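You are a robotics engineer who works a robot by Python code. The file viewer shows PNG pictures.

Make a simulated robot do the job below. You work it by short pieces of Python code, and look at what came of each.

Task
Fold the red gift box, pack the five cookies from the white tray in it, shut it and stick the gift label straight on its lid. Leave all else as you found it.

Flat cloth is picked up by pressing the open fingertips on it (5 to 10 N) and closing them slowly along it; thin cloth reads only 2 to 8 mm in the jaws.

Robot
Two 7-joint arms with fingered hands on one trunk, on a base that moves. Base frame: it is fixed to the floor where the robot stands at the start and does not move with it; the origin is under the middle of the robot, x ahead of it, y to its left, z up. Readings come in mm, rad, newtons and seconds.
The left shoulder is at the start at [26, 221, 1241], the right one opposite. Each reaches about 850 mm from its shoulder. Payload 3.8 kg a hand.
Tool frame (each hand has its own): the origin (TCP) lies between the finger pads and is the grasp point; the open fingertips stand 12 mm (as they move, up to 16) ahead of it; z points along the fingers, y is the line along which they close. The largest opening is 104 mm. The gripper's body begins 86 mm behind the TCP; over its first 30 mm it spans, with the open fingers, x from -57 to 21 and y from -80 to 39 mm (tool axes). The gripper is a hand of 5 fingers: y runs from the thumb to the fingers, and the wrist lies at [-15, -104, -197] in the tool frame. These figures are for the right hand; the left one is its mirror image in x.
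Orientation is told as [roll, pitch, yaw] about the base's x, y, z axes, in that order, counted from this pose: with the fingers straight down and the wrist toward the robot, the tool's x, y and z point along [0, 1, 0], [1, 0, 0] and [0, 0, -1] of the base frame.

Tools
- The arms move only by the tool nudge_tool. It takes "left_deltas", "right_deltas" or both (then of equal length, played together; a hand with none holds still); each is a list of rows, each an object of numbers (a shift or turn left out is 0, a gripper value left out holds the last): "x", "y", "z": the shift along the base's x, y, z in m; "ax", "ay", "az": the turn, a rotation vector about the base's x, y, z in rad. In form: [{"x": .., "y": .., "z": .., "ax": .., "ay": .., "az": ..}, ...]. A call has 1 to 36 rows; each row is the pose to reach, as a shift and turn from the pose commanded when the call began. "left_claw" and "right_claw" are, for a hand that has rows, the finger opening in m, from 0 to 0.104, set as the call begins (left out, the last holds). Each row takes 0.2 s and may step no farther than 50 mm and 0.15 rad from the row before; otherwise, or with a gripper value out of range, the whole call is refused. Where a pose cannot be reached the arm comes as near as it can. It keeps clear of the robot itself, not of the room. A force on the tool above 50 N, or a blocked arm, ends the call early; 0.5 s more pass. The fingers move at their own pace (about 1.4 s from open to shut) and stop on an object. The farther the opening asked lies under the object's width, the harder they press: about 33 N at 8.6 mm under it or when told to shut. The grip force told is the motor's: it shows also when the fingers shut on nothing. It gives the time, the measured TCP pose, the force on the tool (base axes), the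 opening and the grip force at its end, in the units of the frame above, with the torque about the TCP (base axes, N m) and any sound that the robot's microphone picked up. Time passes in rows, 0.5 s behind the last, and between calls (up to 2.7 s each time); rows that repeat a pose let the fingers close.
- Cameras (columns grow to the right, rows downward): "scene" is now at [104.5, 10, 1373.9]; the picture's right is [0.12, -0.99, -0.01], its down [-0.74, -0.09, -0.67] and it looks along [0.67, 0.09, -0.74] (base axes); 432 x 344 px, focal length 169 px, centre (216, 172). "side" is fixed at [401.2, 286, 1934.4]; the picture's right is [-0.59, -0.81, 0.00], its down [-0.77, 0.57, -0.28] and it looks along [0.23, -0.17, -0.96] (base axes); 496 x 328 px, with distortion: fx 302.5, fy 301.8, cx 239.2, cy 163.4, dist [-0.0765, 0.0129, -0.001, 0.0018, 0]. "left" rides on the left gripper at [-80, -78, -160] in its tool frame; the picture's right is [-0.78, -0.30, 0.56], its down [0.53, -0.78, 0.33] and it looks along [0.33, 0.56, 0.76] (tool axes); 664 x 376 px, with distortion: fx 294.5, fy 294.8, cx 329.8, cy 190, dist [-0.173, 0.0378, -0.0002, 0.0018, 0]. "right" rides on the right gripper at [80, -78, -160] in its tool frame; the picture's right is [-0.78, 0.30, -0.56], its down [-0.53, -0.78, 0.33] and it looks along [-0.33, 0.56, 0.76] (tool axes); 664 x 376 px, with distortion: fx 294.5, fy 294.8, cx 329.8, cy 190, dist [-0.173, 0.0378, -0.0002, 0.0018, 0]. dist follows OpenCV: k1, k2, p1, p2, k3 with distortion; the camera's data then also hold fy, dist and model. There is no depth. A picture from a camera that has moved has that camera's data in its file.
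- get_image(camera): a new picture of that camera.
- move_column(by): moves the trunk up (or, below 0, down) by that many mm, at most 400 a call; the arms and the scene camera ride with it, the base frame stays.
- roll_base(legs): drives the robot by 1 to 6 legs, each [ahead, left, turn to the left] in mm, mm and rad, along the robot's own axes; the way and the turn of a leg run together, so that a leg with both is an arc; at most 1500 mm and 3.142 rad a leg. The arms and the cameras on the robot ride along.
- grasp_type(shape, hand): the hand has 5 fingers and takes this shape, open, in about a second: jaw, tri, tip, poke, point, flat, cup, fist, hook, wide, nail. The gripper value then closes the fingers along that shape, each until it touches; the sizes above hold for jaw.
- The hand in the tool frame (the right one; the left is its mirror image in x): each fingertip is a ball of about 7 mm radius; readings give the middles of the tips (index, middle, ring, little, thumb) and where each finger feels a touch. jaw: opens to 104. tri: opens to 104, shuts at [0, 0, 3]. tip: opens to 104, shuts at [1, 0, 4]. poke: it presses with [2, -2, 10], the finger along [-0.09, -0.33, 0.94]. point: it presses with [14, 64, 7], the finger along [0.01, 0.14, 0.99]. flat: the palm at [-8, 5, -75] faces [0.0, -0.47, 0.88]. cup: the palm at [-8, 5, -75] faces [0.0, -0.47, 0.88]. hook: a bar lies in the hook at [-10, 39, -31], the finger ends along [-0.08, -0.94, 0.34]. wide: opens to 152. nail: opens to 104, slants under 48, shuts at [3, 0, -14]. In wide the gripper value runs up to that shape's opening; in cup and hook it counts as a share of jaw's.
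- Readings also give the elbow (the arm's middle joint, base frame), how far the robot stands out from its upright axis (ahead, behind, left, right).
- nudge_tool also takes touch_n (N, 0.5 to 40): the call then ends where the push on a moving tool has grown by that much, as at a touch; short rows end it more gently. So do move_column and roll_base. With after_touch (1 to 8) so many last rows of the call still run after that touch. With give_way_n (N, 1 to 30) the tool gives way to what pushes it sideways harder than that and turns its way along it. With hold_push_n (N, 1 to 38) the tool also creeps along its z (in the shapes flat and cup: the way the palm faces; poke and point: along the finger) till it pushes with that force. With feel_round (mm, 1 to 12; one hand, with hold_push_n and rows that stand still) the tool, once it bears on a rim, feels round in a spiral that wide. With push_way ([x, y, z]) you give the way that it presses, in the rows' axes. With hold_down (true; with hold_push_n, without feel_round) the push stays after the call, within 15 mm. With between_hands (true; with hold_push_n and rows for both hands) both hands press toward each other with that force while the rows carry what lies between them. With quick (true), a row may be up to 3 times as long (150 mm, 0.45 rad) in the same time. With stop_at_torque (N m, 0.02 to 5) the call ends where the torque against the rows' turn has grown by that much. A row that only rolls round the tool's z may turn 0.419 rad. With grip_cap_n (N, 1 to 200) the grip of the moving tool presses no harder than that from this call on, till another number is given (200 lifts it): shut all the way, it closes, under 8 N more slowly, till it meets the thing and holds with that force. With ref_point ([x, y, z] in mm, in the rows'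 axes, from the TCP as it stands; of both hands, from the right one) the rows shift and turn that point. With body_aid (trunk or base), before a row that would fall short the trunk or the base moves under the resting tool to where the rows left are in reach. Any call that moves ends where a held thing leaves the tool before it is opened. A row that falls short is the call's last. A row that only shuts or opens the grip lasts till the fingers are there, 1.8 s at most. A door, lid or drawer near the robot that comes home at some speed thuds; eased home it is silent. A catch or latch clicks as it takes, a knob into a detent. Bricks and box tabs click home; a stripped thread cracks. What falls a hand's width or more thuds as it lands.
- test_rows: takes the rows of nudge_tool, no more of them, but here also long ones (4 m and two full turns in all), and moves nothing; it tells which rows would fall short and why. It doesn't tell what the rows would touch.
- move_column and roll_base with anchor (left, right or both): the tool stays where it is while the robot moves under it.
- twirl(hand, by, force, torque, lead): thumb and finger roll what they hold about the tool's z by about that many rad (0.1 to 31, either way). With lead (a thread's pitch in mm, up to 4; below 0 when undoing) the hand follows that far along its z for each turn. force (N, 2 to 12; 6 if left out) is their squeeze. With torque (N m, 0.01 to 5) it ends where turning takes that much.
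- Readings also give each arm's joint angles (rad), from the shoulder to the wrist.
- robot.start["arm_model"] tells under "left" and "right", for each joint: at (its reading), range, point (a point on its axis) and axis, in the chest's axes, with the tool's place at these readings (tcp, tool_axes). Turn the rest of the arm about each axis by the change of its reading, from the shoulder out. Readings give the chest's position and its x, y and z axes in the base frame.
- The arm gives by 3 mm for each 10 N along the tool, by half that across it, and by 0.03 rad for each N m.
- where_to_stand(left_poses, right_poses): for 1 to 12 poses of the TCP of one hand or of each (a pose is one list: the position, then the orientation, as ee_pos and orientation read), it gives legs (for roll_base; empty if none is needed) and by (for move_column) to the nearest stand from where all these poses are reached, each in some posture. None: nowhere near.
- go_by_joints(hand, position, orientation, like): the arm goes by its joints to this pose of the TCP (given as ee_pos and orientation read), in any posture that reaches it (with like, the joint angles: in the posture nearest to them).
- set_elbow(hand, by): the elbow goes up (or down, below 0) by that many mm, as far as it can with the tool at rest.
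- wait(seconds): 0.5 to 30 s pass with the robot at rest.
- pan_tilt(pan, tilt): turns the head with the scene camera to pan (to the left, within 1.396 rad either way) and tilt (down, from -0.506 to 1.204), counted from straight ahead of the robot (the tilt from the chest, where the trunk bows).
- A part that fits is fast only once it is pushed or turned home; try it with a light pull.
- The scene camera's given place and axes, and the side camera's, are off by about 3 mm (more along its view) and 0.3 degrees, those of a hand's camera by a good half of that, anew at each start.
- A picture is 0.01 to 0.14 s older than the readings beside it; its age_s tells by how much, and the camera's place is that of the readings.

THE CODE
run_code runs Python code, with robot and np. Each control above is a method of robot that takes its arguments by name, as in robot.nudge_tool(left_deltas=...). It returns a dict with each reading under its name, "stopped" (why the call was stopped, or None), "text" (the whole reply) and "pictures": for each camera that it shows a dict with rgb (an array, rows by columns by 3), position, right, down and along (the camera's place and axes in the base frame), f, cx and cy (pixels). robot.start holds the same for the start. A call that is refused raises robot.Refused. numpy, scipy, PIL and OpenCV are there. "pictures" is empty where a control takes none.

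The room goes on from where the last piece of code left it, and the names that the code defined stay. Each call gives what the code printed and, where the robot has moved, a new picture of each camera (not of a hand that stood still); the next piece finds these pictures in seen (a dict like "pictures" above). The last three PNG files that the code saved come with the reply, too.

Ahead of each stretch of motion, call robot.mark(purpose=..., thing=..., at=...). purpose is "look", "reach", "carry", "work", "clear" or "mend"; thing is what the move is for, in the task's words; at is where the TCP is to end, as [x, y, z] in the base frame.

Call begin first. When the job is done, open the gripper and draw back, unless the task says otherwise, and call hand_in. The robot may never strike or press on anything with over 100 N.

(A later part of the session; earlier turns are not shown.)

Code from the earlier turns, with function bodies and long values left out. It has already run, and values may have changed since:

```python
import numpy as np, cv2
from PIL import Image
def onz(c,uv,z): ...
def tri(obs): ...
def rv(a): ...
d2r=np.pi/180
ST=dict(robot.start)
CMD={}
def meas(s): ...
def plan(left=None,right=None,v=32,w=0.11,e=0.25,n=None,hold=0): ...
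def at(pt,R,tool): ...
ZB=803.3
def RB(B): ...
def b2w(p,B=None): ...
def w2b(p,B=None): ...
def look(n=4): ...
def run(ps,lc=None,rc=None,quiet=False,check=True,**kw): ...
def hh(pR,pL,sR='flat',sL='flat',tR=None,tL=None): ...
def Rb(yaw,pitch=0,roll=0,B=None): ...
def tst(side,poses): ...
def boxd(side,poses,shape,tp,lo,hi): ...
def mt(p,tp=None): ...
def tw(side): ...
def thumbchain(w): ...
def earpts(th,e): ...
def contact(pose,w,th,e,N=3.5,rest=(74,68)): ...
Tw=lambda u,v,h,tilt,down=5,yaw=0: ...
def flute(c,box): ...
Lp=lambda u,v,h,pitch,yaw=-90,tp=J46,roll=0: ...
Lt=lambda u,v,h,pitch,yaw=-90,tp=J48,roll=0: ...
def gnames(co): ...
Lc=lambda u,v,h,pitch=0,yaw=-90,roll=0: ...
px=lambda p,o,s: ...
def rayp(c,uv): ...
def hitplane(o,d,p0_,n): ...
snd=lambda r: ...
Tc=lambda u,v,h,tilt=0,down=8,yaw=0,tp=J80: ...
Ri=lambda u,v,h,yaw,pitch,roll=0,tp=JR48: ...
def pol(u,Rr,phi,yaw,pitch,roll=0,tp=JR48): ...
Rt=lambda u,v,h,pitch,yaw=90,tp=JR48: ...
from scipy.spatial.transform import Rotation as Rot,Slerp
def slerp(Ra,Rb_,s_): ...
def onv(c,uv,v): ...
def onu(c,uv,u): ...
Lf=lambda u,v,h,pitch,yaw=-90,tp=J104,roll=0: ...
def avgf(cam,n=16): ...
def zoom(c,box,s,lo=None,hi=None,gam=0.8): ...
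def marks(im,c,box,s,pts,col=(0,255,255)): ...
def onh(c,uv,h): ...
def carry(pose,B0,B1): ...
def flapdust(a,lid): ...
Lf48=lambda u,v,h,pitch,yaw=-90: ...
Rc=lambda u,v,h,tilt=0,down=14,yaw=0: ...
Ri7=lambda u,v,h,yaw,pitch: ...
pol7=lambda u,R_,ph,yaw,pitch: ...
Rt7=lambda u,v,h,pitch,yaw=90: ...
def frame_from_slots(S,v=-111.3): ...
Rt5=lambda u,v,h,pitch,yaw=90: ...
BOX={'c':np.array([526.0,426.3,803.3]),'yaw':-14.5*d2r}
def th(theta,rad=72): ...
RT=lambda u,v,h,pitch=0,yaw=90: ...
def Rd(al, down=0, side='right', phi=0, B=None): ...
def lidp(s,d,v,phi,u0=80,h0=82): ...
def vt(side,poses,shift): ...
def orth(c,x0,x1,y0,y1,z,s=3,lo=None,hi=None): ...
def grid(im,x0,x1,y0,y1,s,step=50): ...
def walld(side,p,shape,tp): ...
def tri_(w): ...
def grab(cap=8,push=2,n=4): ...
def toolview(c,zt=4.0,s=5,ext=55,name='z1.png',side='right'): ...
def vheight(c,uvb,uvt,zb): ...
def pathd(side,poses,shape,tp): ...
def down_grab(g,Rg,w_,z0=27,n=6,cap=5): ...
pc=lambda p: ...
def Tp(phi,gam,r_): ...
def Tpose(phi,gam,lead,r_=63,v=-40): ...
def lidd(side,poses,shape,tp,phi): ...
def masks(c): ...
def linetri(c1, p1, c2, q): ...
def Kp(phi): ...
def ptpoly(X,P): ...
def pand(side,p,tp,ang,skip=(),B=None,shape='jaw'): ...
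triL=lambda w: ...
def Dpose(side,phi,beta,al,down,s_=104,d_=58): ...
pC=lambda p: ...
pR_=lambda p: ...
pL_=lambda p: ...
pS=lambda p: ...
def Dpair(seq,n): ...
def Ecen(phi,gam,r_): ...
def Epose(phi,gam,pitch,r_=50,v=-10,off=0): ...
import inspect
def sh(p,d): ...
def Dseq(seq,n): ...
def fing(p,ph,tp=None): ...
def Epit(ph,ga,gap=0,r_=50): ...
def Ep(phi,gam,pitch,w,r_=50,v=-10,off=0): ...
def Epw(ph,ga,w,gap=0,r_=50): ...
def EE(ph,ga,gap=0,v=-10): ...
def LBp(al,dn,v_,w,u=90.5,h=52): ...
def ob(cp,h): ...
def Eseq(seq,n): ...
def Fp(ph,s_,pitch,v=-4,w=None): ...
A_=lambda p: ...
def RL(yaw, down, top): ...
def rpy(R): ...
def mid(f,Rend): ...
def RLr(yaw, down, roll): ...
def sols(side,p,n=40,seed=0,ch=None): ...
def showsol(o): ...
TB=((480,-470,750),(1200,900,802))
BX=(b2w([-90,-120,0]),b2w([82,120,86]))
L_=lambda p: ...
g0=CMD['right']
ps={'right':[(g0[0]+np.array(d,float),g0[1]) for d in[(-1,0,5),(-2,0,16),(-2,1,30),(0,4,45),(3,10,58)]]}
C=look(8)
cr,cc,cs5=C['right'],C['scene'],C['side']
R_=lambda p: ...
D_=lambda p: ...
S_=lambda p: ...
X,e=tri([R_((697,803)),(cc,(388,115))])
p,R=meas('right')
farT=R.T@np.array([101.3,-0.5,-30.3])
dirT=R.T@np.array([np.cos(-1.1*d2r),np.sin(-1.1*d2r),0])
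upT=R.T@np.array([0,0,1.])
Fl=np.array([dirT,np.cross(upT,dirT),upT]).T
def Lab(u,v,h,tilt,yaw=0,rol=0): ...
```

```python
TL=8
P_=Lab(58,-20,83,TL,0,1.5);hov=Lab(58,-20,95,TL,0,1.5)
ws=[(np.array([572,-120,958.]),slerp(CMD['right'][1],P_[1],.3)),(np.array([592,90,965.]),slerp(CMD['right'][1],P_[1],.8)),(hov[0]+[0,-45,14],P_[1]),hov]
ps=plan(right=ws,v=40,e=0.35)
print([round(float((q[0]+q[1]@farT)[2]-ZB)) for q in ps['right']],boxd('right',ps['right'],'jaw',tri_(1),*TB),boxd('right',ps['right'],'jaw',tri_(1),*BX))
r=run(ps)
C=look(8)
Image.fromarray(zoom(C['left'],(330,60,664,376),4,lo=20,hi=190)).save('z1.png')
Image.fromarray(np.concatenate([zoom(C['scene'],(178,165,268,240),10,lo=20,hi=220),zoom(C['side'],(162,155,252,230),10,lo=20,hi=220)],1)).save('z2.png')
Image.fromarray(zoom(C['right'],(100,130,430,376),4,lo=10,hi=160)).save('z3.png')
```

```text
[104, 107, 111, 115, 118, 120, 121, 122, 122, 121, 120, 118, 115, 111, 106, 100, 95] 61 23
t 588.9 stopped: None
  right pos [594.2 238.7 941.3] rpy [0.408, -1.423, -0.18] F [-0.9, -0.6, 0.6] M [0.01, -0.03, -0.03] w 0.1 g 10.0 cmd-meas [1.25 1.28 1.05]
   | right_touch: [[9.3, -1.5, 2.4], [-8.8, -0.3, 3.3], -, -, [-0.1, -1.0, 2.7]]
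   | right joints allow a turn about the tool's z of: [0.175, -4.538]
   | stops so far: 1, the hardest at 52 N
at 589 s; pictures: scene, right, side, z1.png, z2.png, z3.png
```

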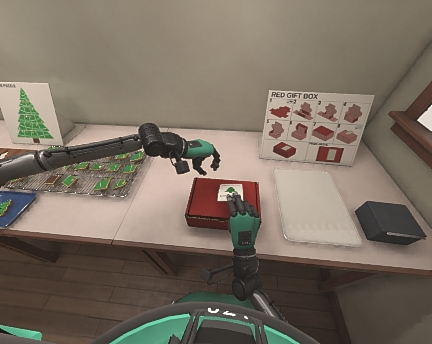

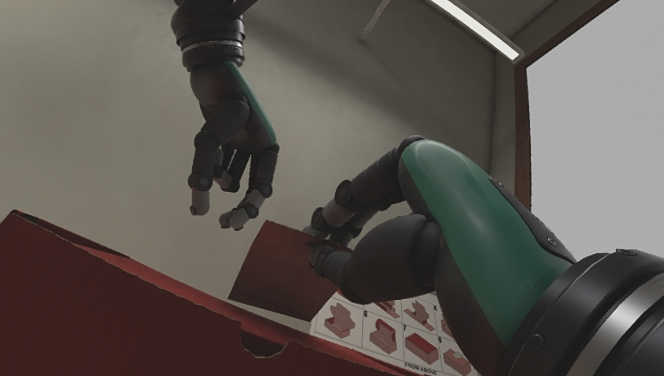

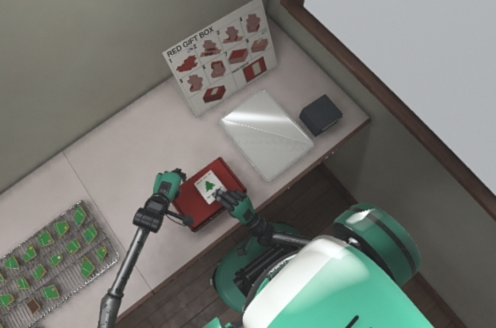

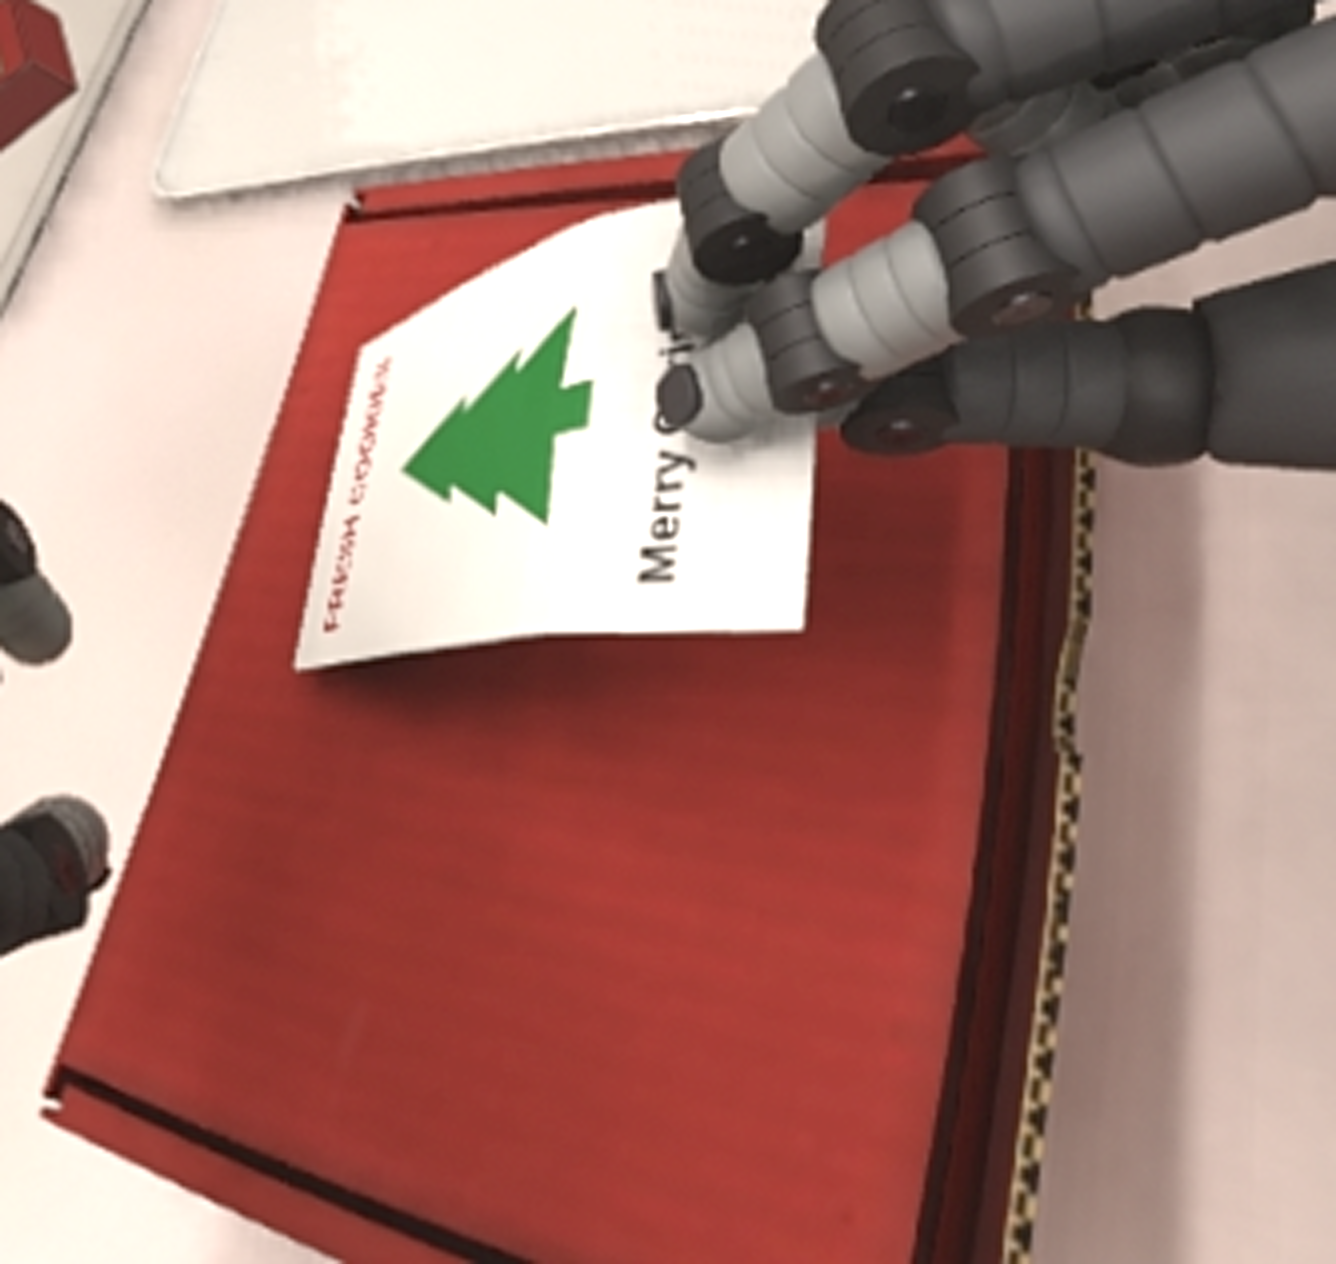

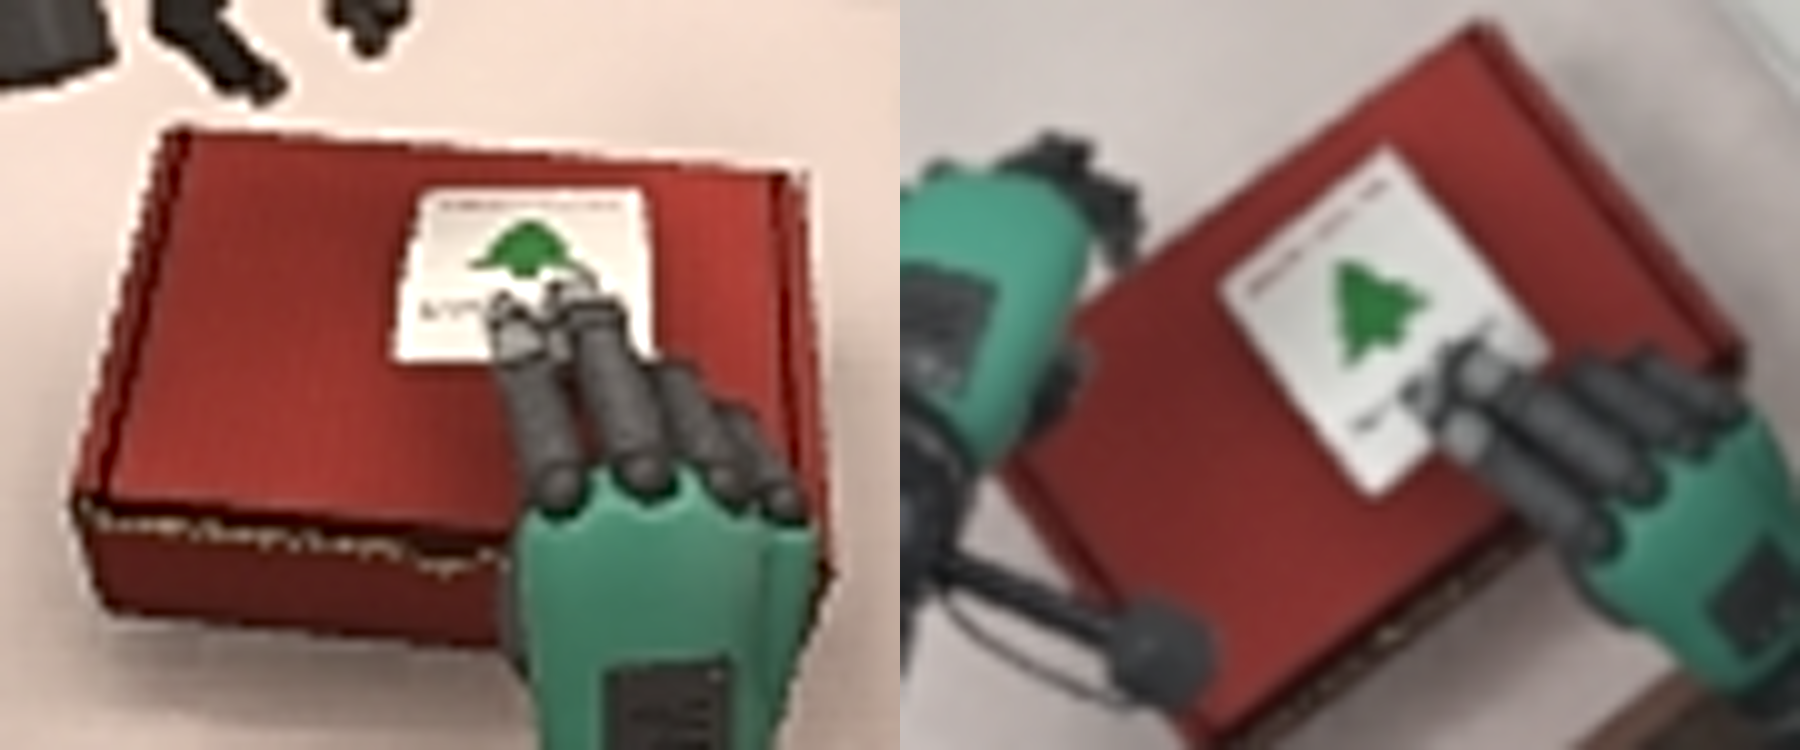

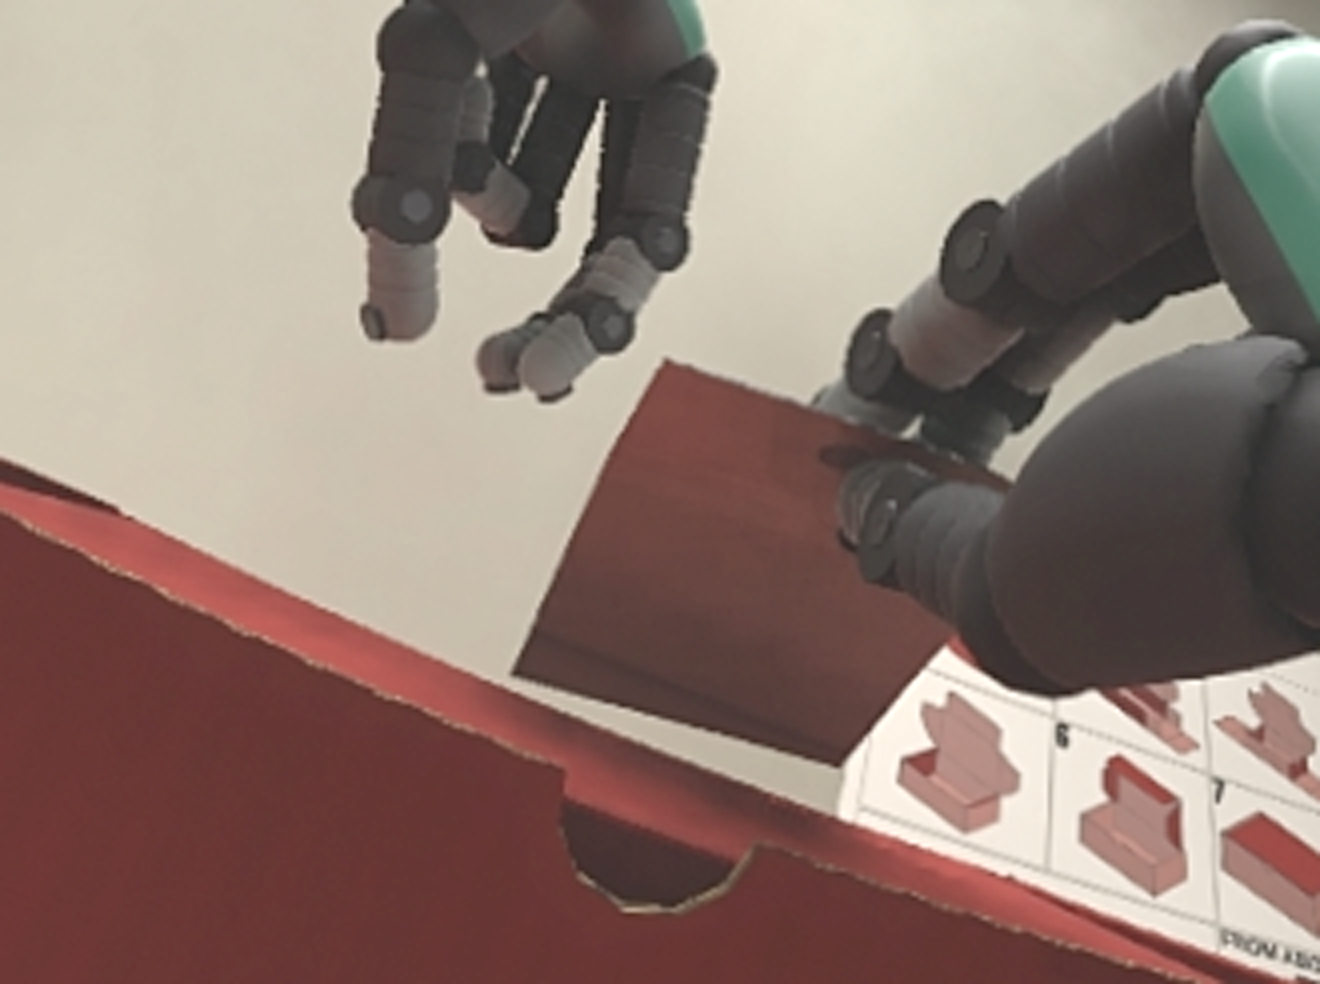

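```python
def labcorners(C,pts):
    cr,cl,cc,cs5=C['right'],C['left'],C['scene'],C['side']
    F={'L':lambda p:(cl,px(p,(330,60),4)),'R':lambda p:(cr,px(p,(100,130),4)),'S':lambda p:(cc,px(p,(178,165),10)),'D':lambda p:(cs5,px((p[0]-900,p[1]),(162,155),10))}
    o={}
    for nm,v in pts.items():
        X,e=tri([F[k](p) for k,p in v.items()]);o[nm]=X;print(nm,w2b(X).round(1),np.round(e,1).tolist())
    return o
Q=labcorners(C,{'FL':dict(L=(295,670),R=(511,675),S=(425,187),D=(1217,285)),'FR':dict(L=(360,348),R=(838,767),S=(641,190),D=(1388,143)),'NL':dict(L=(804,630),R=(667,358),S=(391,360),D=(1375,500)),
 'FL2':dict(L=(295,670),R=(511,675)),'FR2':dict(L=(360,348),R=(838,767)),'NL2':dict(L=(804,630),R=(667,358))})
# near edge direction
cl,cr=C['left'],C['right']
print(w2b(linetri(cl,px((817,430),(330,60),4),cr,[px((667,358),(100,130),4),px((1000,480),(100,130),4)])) if False else '')
print('hinge',[w2b(onz(cl,px(q,(330,60),4),ZB+83))[0].round(1).tolist() for q in[(343,222),(210,630),(60,1064)]])
p,R=meas('right');print('label frame',np.round(np.degrees(Rot.from_matrix(RB(BOX).T@R@Fl).as_euler('xyz')),1),w2b(p),w2b(p+R@farT),ST['right_fingertips'])
```

```text
FL [54.2 16.6 85.8] [[-3.3, 0.0], [-0.7, -0.6], [0.5, 0.5], [0.1, 0.4]]
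FR [ 57.5 -61.3  92.7] [[-2.1, -0.2], [-0.4, 0.4], [0.8, 0.0], [-0.2, 0.8]]
NL [-51.2  17.9 136.6] [[0.0, -0.0], [-2.2, -1.6], [0.7, 0.2], [-0.2, 0.0]]
FL2 [51.3 16.  85.6] [[0.0, -0.1], [-0.1, -0.0]]
FR2 [ 55.  -60.8  93. ] [[0.0, -0.0], [-0.1, -0.0]]
NL2 [-51.1  16.9 136. ] [[0.3, -1.2], [-1.1, -0.0]]

hinge [[77.5, -109.3, 83.0], [77.1, 8.8, 83.0], [75.9, 108.7, 83.0]]
label frame [ 1.6  7.6 -0.2] [-39.37 -23.49 138.  ] [ 57.06 -21.51  94.66] [[8.7, 3.9, 4.3], [-8.2, 4.8, 3.5], [-26.2, -5.3, -64.6], [-36.6, -5.2, -70.2], [-0.6, -5.5, 2.7]]
at 589 s; pictures: none, as the robot has not moved
```

```python
FLm=b2w([52.5,16.3,85.7]);FRm=b2w([56,-61,92.8]);Fc=(FLm+FRm)/2
ev=(FLm-FRm)/np.linalg.norm(FLm-FRm);tg=RB(BOX)@np.array([-0.005,1,-0.01]);tg/=np.linalg.norm(tg)
a_=np.cross(ev,tg);dR=rv(a_/np.linalg.norm(a_)*np.arcsin(np.linalg.norm(a_)));print(np.degrees(a_))
p,R=meas('right');farT2=R.T@(Fc-p);Rn2=dR@R
off=CMD['right'][0]-p;dRc=CMD['right'][1]@R.T
def LabP(u,v,h):
    q=at(b2w([u,v,h]),Rn2,farT2);return (q[0]+off,dRc@q[1])
pr=[(LabP(56,-21,89)[0]*.5+CMD['right'][0]*.5,slerp(CMD['right'][1],LabP(0,0,0)[1],.5)),LabP(57,-20,88),LabP(57.3,-20,85),LabP(57.3,-20,82),LabP(56.5,-20,79)]
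print([w2b(q[0]).round(1).tolist() for q in pr],pand('right',(pr[-1][0]-off,pr[-1][1]),tri_(1),{}),tst('right',pr))
r=run({'right':pr})
C=look(8)
Image.fromarray(zoom(C['left'],(330,60,664,376),4,lo=20,hi=190)).save('z1.png')
Image.fromarray(np.concatenate([zoom(C['scene'],(178,165,268,240),10,lo=20,hi=220),zoom(C['side'],(162,155,252,230),10,lo=20,hi=220)],1)).save('z2.png')
Image.fromarray(zoom(C['right'],(100,130,430,376),4,lo=10,hi=160)).save('z3.png')
```

```text
[ 4.66  0.11 -2.3 ]
[[-37.2, -21.7, 138.9], [-35.4, -20.1, 137.7], [-35.1, -20.1, 134.7], [-35.1, -20.1, 131.7], [-35.9, -20.1, 128.7]] {'lid': (15, 63), 'tuck': (15, 63), 'front': (13, 63), 'table': (8, 0)} ok
t 590.2 stopped: None
  right pos [596.3 240.9 931.9] rpy [0.845, -1.388, -0.645] F [-0.1, 0.2, 0.7] M [-0.03, 0.01, -0.01] w 0.1 g 9.9 cmd-meas [1.3  1.27 0.1 ]
   | right_touch: [[8.8, -1.9, 3.0], [-8.9, -0.2, 3.4], -, -, [-0.5, -0.8, 3.2]]
   | right joints allow a turn about the tool's z of: [0.0, -4.712]
   | stops so far: 1, the hardest at 52 N
at 590 s; pictures: scene, right, side, z1.png, z2.png, z3.png
```

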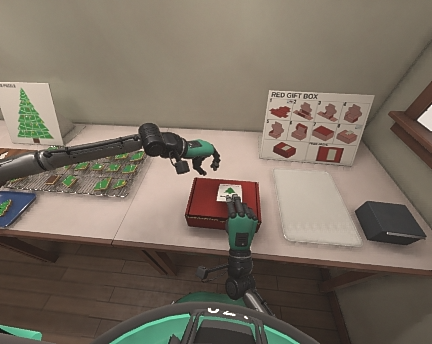

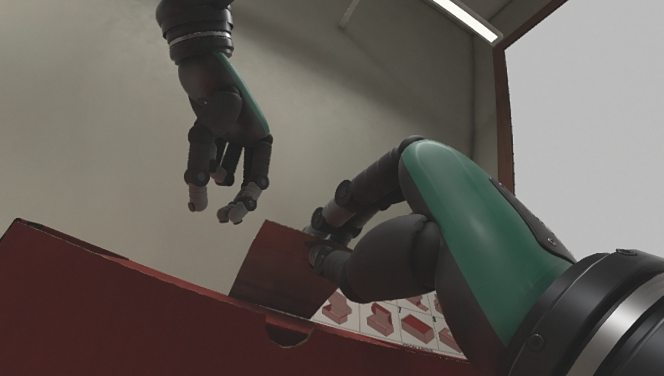

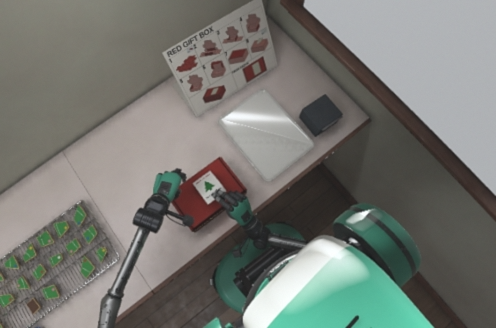

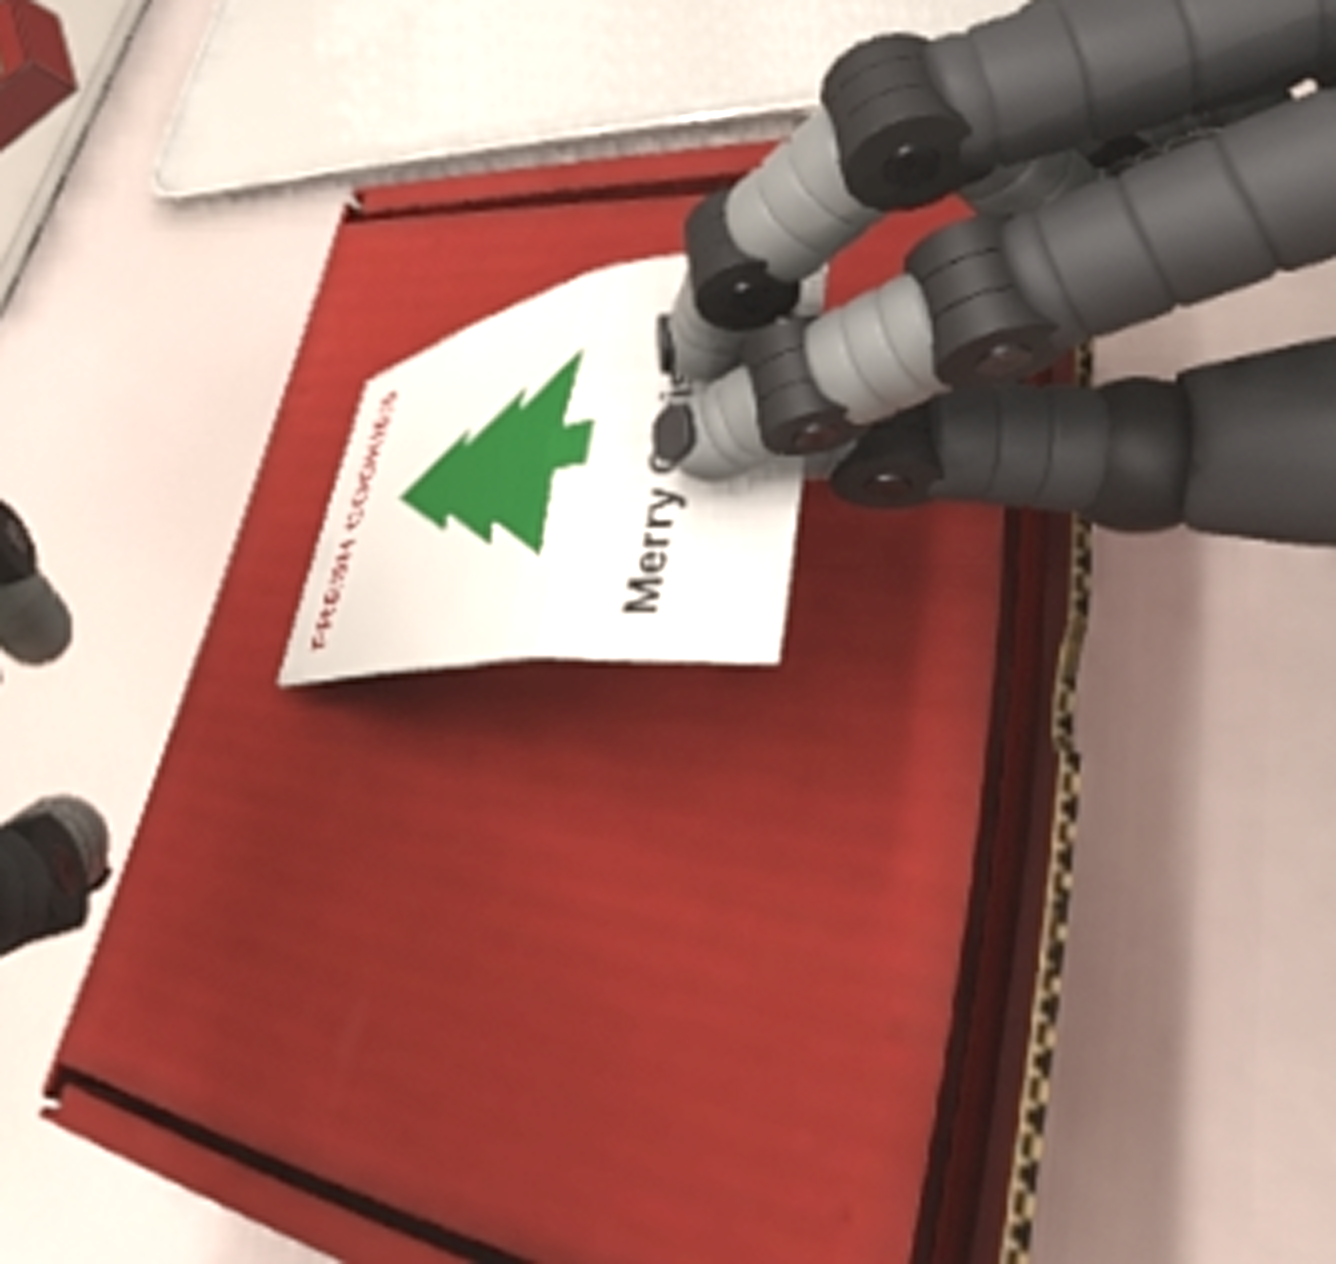

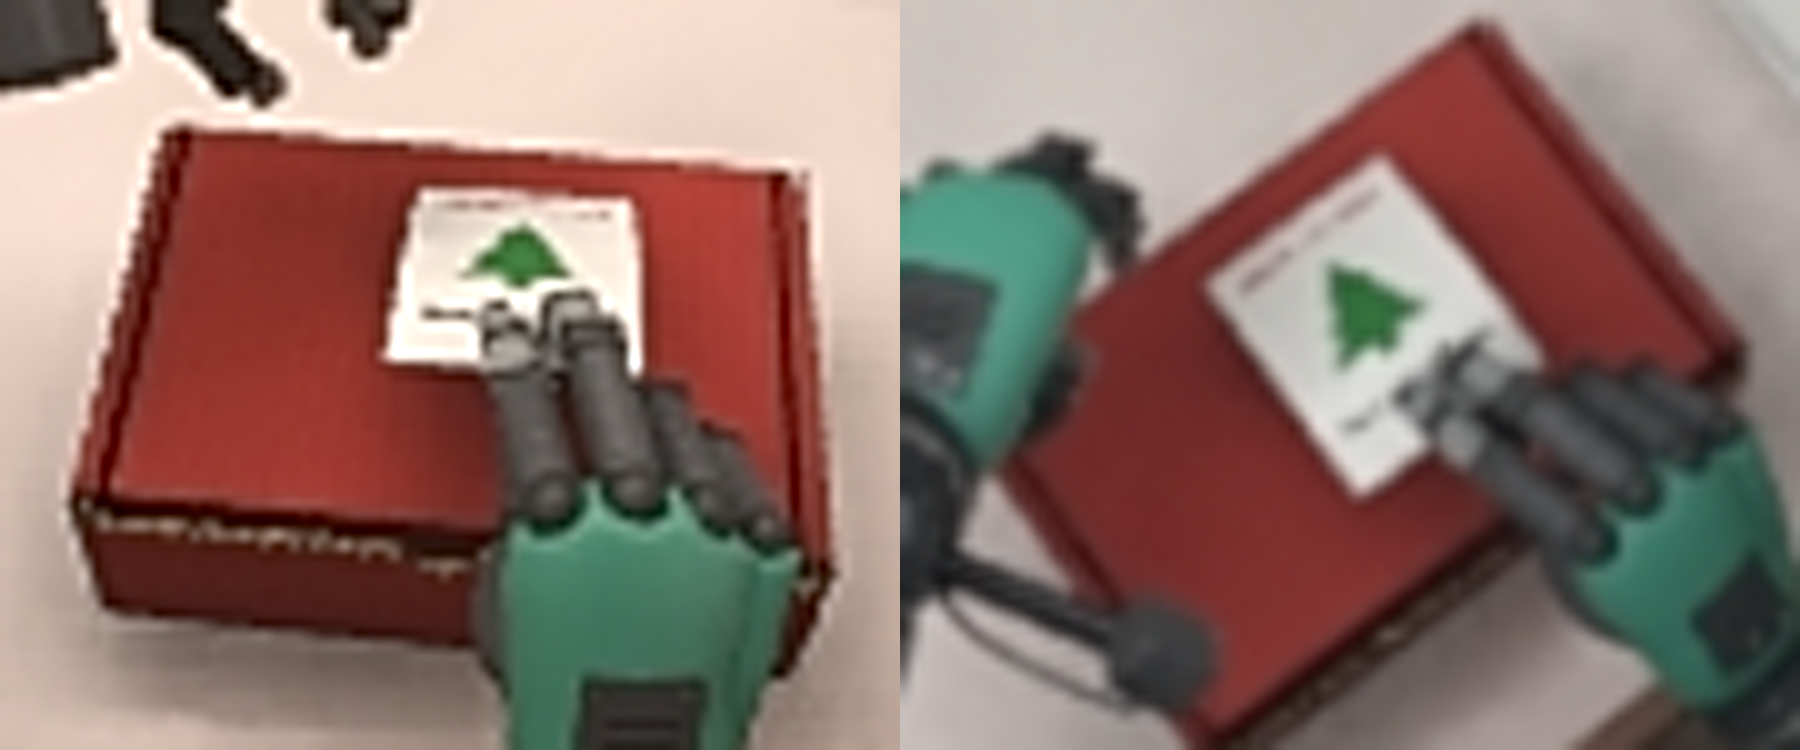

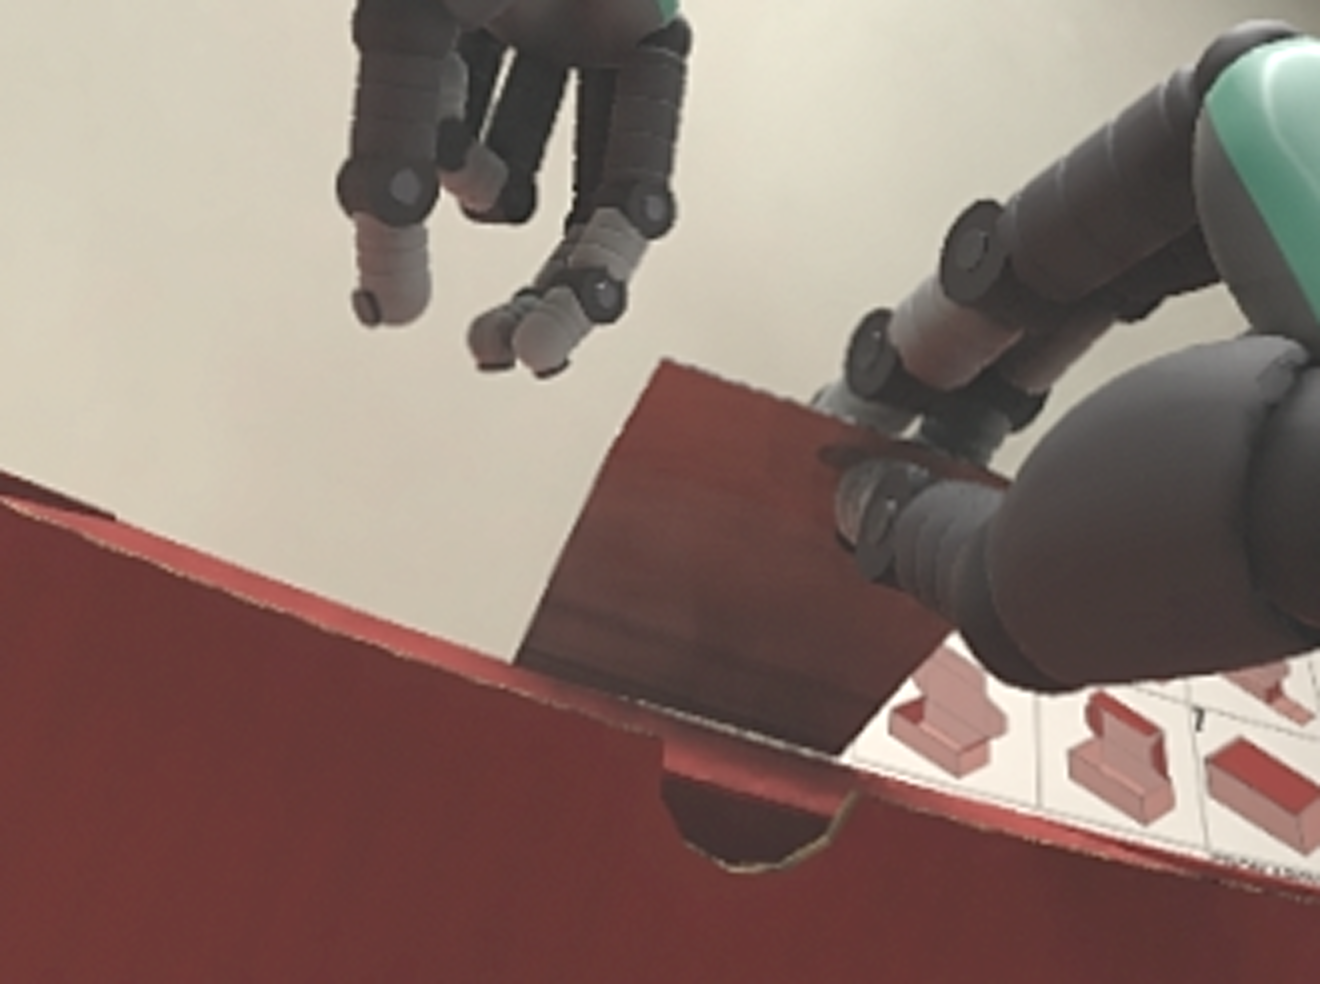

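```python
Q=labcorners(C,{'FL':dict(L=(278,687),R=(513,663),S=(418,187),D=(1205,288)),'FR':dict(L=(366,381),R=(838,755),S=(632,197),D=(1380,152)),'NL':dict(L=(779,663),R=(665,357),S=(382,360),D=(1358,500)),
 'FL2':dict(L=(278,687),R=(513,663)),'FR2':dict(L=(366,381),R=(838,755)),'NL2':dict(L=(779,663),R=(665,357))})
cl=C['left'];print([w2b(onz(cl,px(q,(330,60),4),ZB+83))[0].round(1).tolist() for q in[(278,687),(366,381)]])
for yw,pi in[(-35,0),(-50,0),(-35,6)]:
    LPz=(b2w([46,-20,95]),Rb(yw,pi));print(yw,pi,tst('left',[(LPz[0]+[0,0,25],LPz[1]),LPz,(LPz[0]+[-95,0,-3],LPz[1])]),hh(CMD['right'],LPz,'jaw','jaw',tri_(1),triL(3)),mt(LPz,triL(3))[[0,1,4]].tolist())
```

```text
FL [58.2 19.9 81. ] [[-1.8, 0.6], [-0.9, -0.9], [0.4, 0.4], [0.1, 0.1]]
FR [ 60.2 -58.7  82.2] [[-2.6, -0.0], [-0.3, -0.3], [0.6, 0.5], [-0.2, 0.5]]
NL [-47.   21.2 129.5] [[-1.4, 1.6], [-2.4, -2.1], [0.7, 0.2], [0.2, -0.0]]
FL2 [56.9 19.  80.5] [[0.0, 0.0], [0.0, 0.0]]
FR2 [ 57.6 -58.4  82.1] [[-0.1, 0.3], [0.3, -0.0]]
NL2 [-47.5  19.6 128.6] [[0.1, -0.4], [-0.3, 0.0]]
[[55.4, 19.7, 83.0], [57.0, -58.1, 83.0]]
-35 0 ok (36, 9, 62) [[47.8, -32.2, 91.0], [58.5, -17.0, 91.0], [38.2, -14.6, 92.0]]
-50 0 ok (40, 9, 62) [[44.6, -32.3, 91.0], [58.8, -20.3, 91.0], [39.9, -12.7, 92.0]]
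-35 6 ok (30, 9, 62) [[48.1, -32.5, 91.9], [58.8, -17.2, 91.9], [38.5, -14.8, 91.1]]
at 590 s; pictures: scene, side
```

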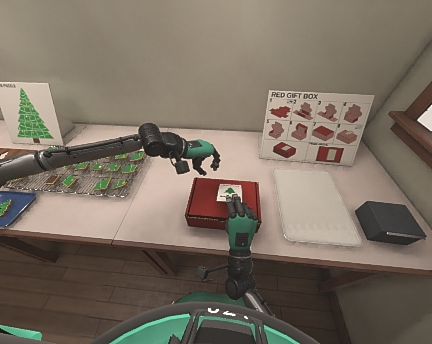

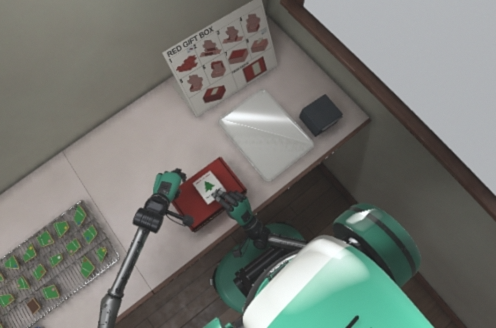

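```python
offL=CMD['left'][0]-meas('left')[0];print(offL)
RLp=Rb(-38,0)
def LT(u,v,h): return (b2w([u,v,h])+offL*[1,1,0.8],RLp)
pl_=plan(left=[(LT(50,10,135)[0],slerp(CMD['left'][1],RLp,.8)),LT(46,-19,113),LT(45.5,-20,98.5)],v=16,e=0.35)['left'];n=len(pl_)
r0=CMD['right'];pr=[(r0[0]+np.array([0,0,-6.])*np.clip((i+1-(n-3))/3,0,1),r0[1]) for i in range(n)]
print(n,[w2b(q[0]).round().tolist() for q in pl_],min(hh(a,b,'jaw','jaw',tri_(1),triL(3))[0] for a,b in zip(pr,pl_)))
robot.mark(purpose='work',thing='gift label',at=b2w([45.5,-20,94]).tolist())
r=run({'left':pl_,'right':pr},lc=3)
r=run({'left':[CMD['left']]*4},hold_push_n=6,hold_down=True)
print(w2b(meas('left')[0]),tw('left'))
C=look(6)
Image.fromarray(zoom(C['left'],(290,60,664,376),4,lo=20,hi=190)).save('z1.png')
Image.fromarray(zoom(C['right'],(100,130,430,376),4,lo=10,hi=160)).save('z3.png')
```

```text
[-0.65  2.62 -3.7 ]
8 [[54.0, 53.0, 148.0], [53.0, 42.0, 145.0], [51.0, 27.0, 139.0], [49.0, 13.0, 132.0], [47.0, -4.0, 123.0], [46.0, -15.0, 113.0], [45.0, -17.0, 103.0], [45.0, -17.0, 96.0]] 37
t 592.2 stopped: None
  left pos [679.9 243.6 901. ] rpy [-0.005, -0.011, -0.626] F [-1.2, 0.0, -0.3] M [0.03, -0.06, -0.03] w 3.2 g 0.0 cmd-meas [-1.58  3.13 -2.16]
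  right pos [598.4 241.6 924.8] rpy [0.84, -1.388, -0.641] F [0.1, -0.6, -0.2] M [-0.02, 0.0, -0.03] w 0.1 g 9.8 cmd-meas [-0.8   0.57  1.2 ]
   | right_touch: [[9.4, -1.4, 3.2], [-9.4, 0.1, 2.6], -, -, [0.6, -1.5, 3.1]]
   | left joints allow a turn about the tool's z of: [3.142, -2.618]
   | right joints allow a turn about the tool's z of: [0.0, -4.712]
   | stops so far: 1, the hardest at 52 N
t 593.3 stopped: None
  left pos [679.8 243.4 898. ] rpy [-0.008, -0.011, -0.626] F [-0.5, 0.3, 5.5] M [0.02, 0.07, 0.01] w 1.1 g 0.0 cmd-meas [0. 0. 0.]
   | left_mean force: [-0.24, 0.18, 3.25]
   | left_still pressing with: 6
   | left_touch: [[-4.8, 10.1, 11.8], -, -, -, [-3.3, -12.5, 12.1]]
   | right_mean force: [0.7, 0.07, -0.99]
   | right_touch: [[8.8, -1.8, 2.7], [-7.5, -0.7, 2.2], -, -, [0.5, -2.5, 4.2]]
   | left joints allow a turn about the tool's z of: [2.967, -2.618]
   | stops so far: 1, the hardest at 52 N
[ 46.31 -20.73  94.7 ] [[51.5, -30.8, 83.1], None, None, None, [34.4, -16.0, 82.5]]
at 593 s; pictures: scene, right, left, side, z1.png, z3.png
```

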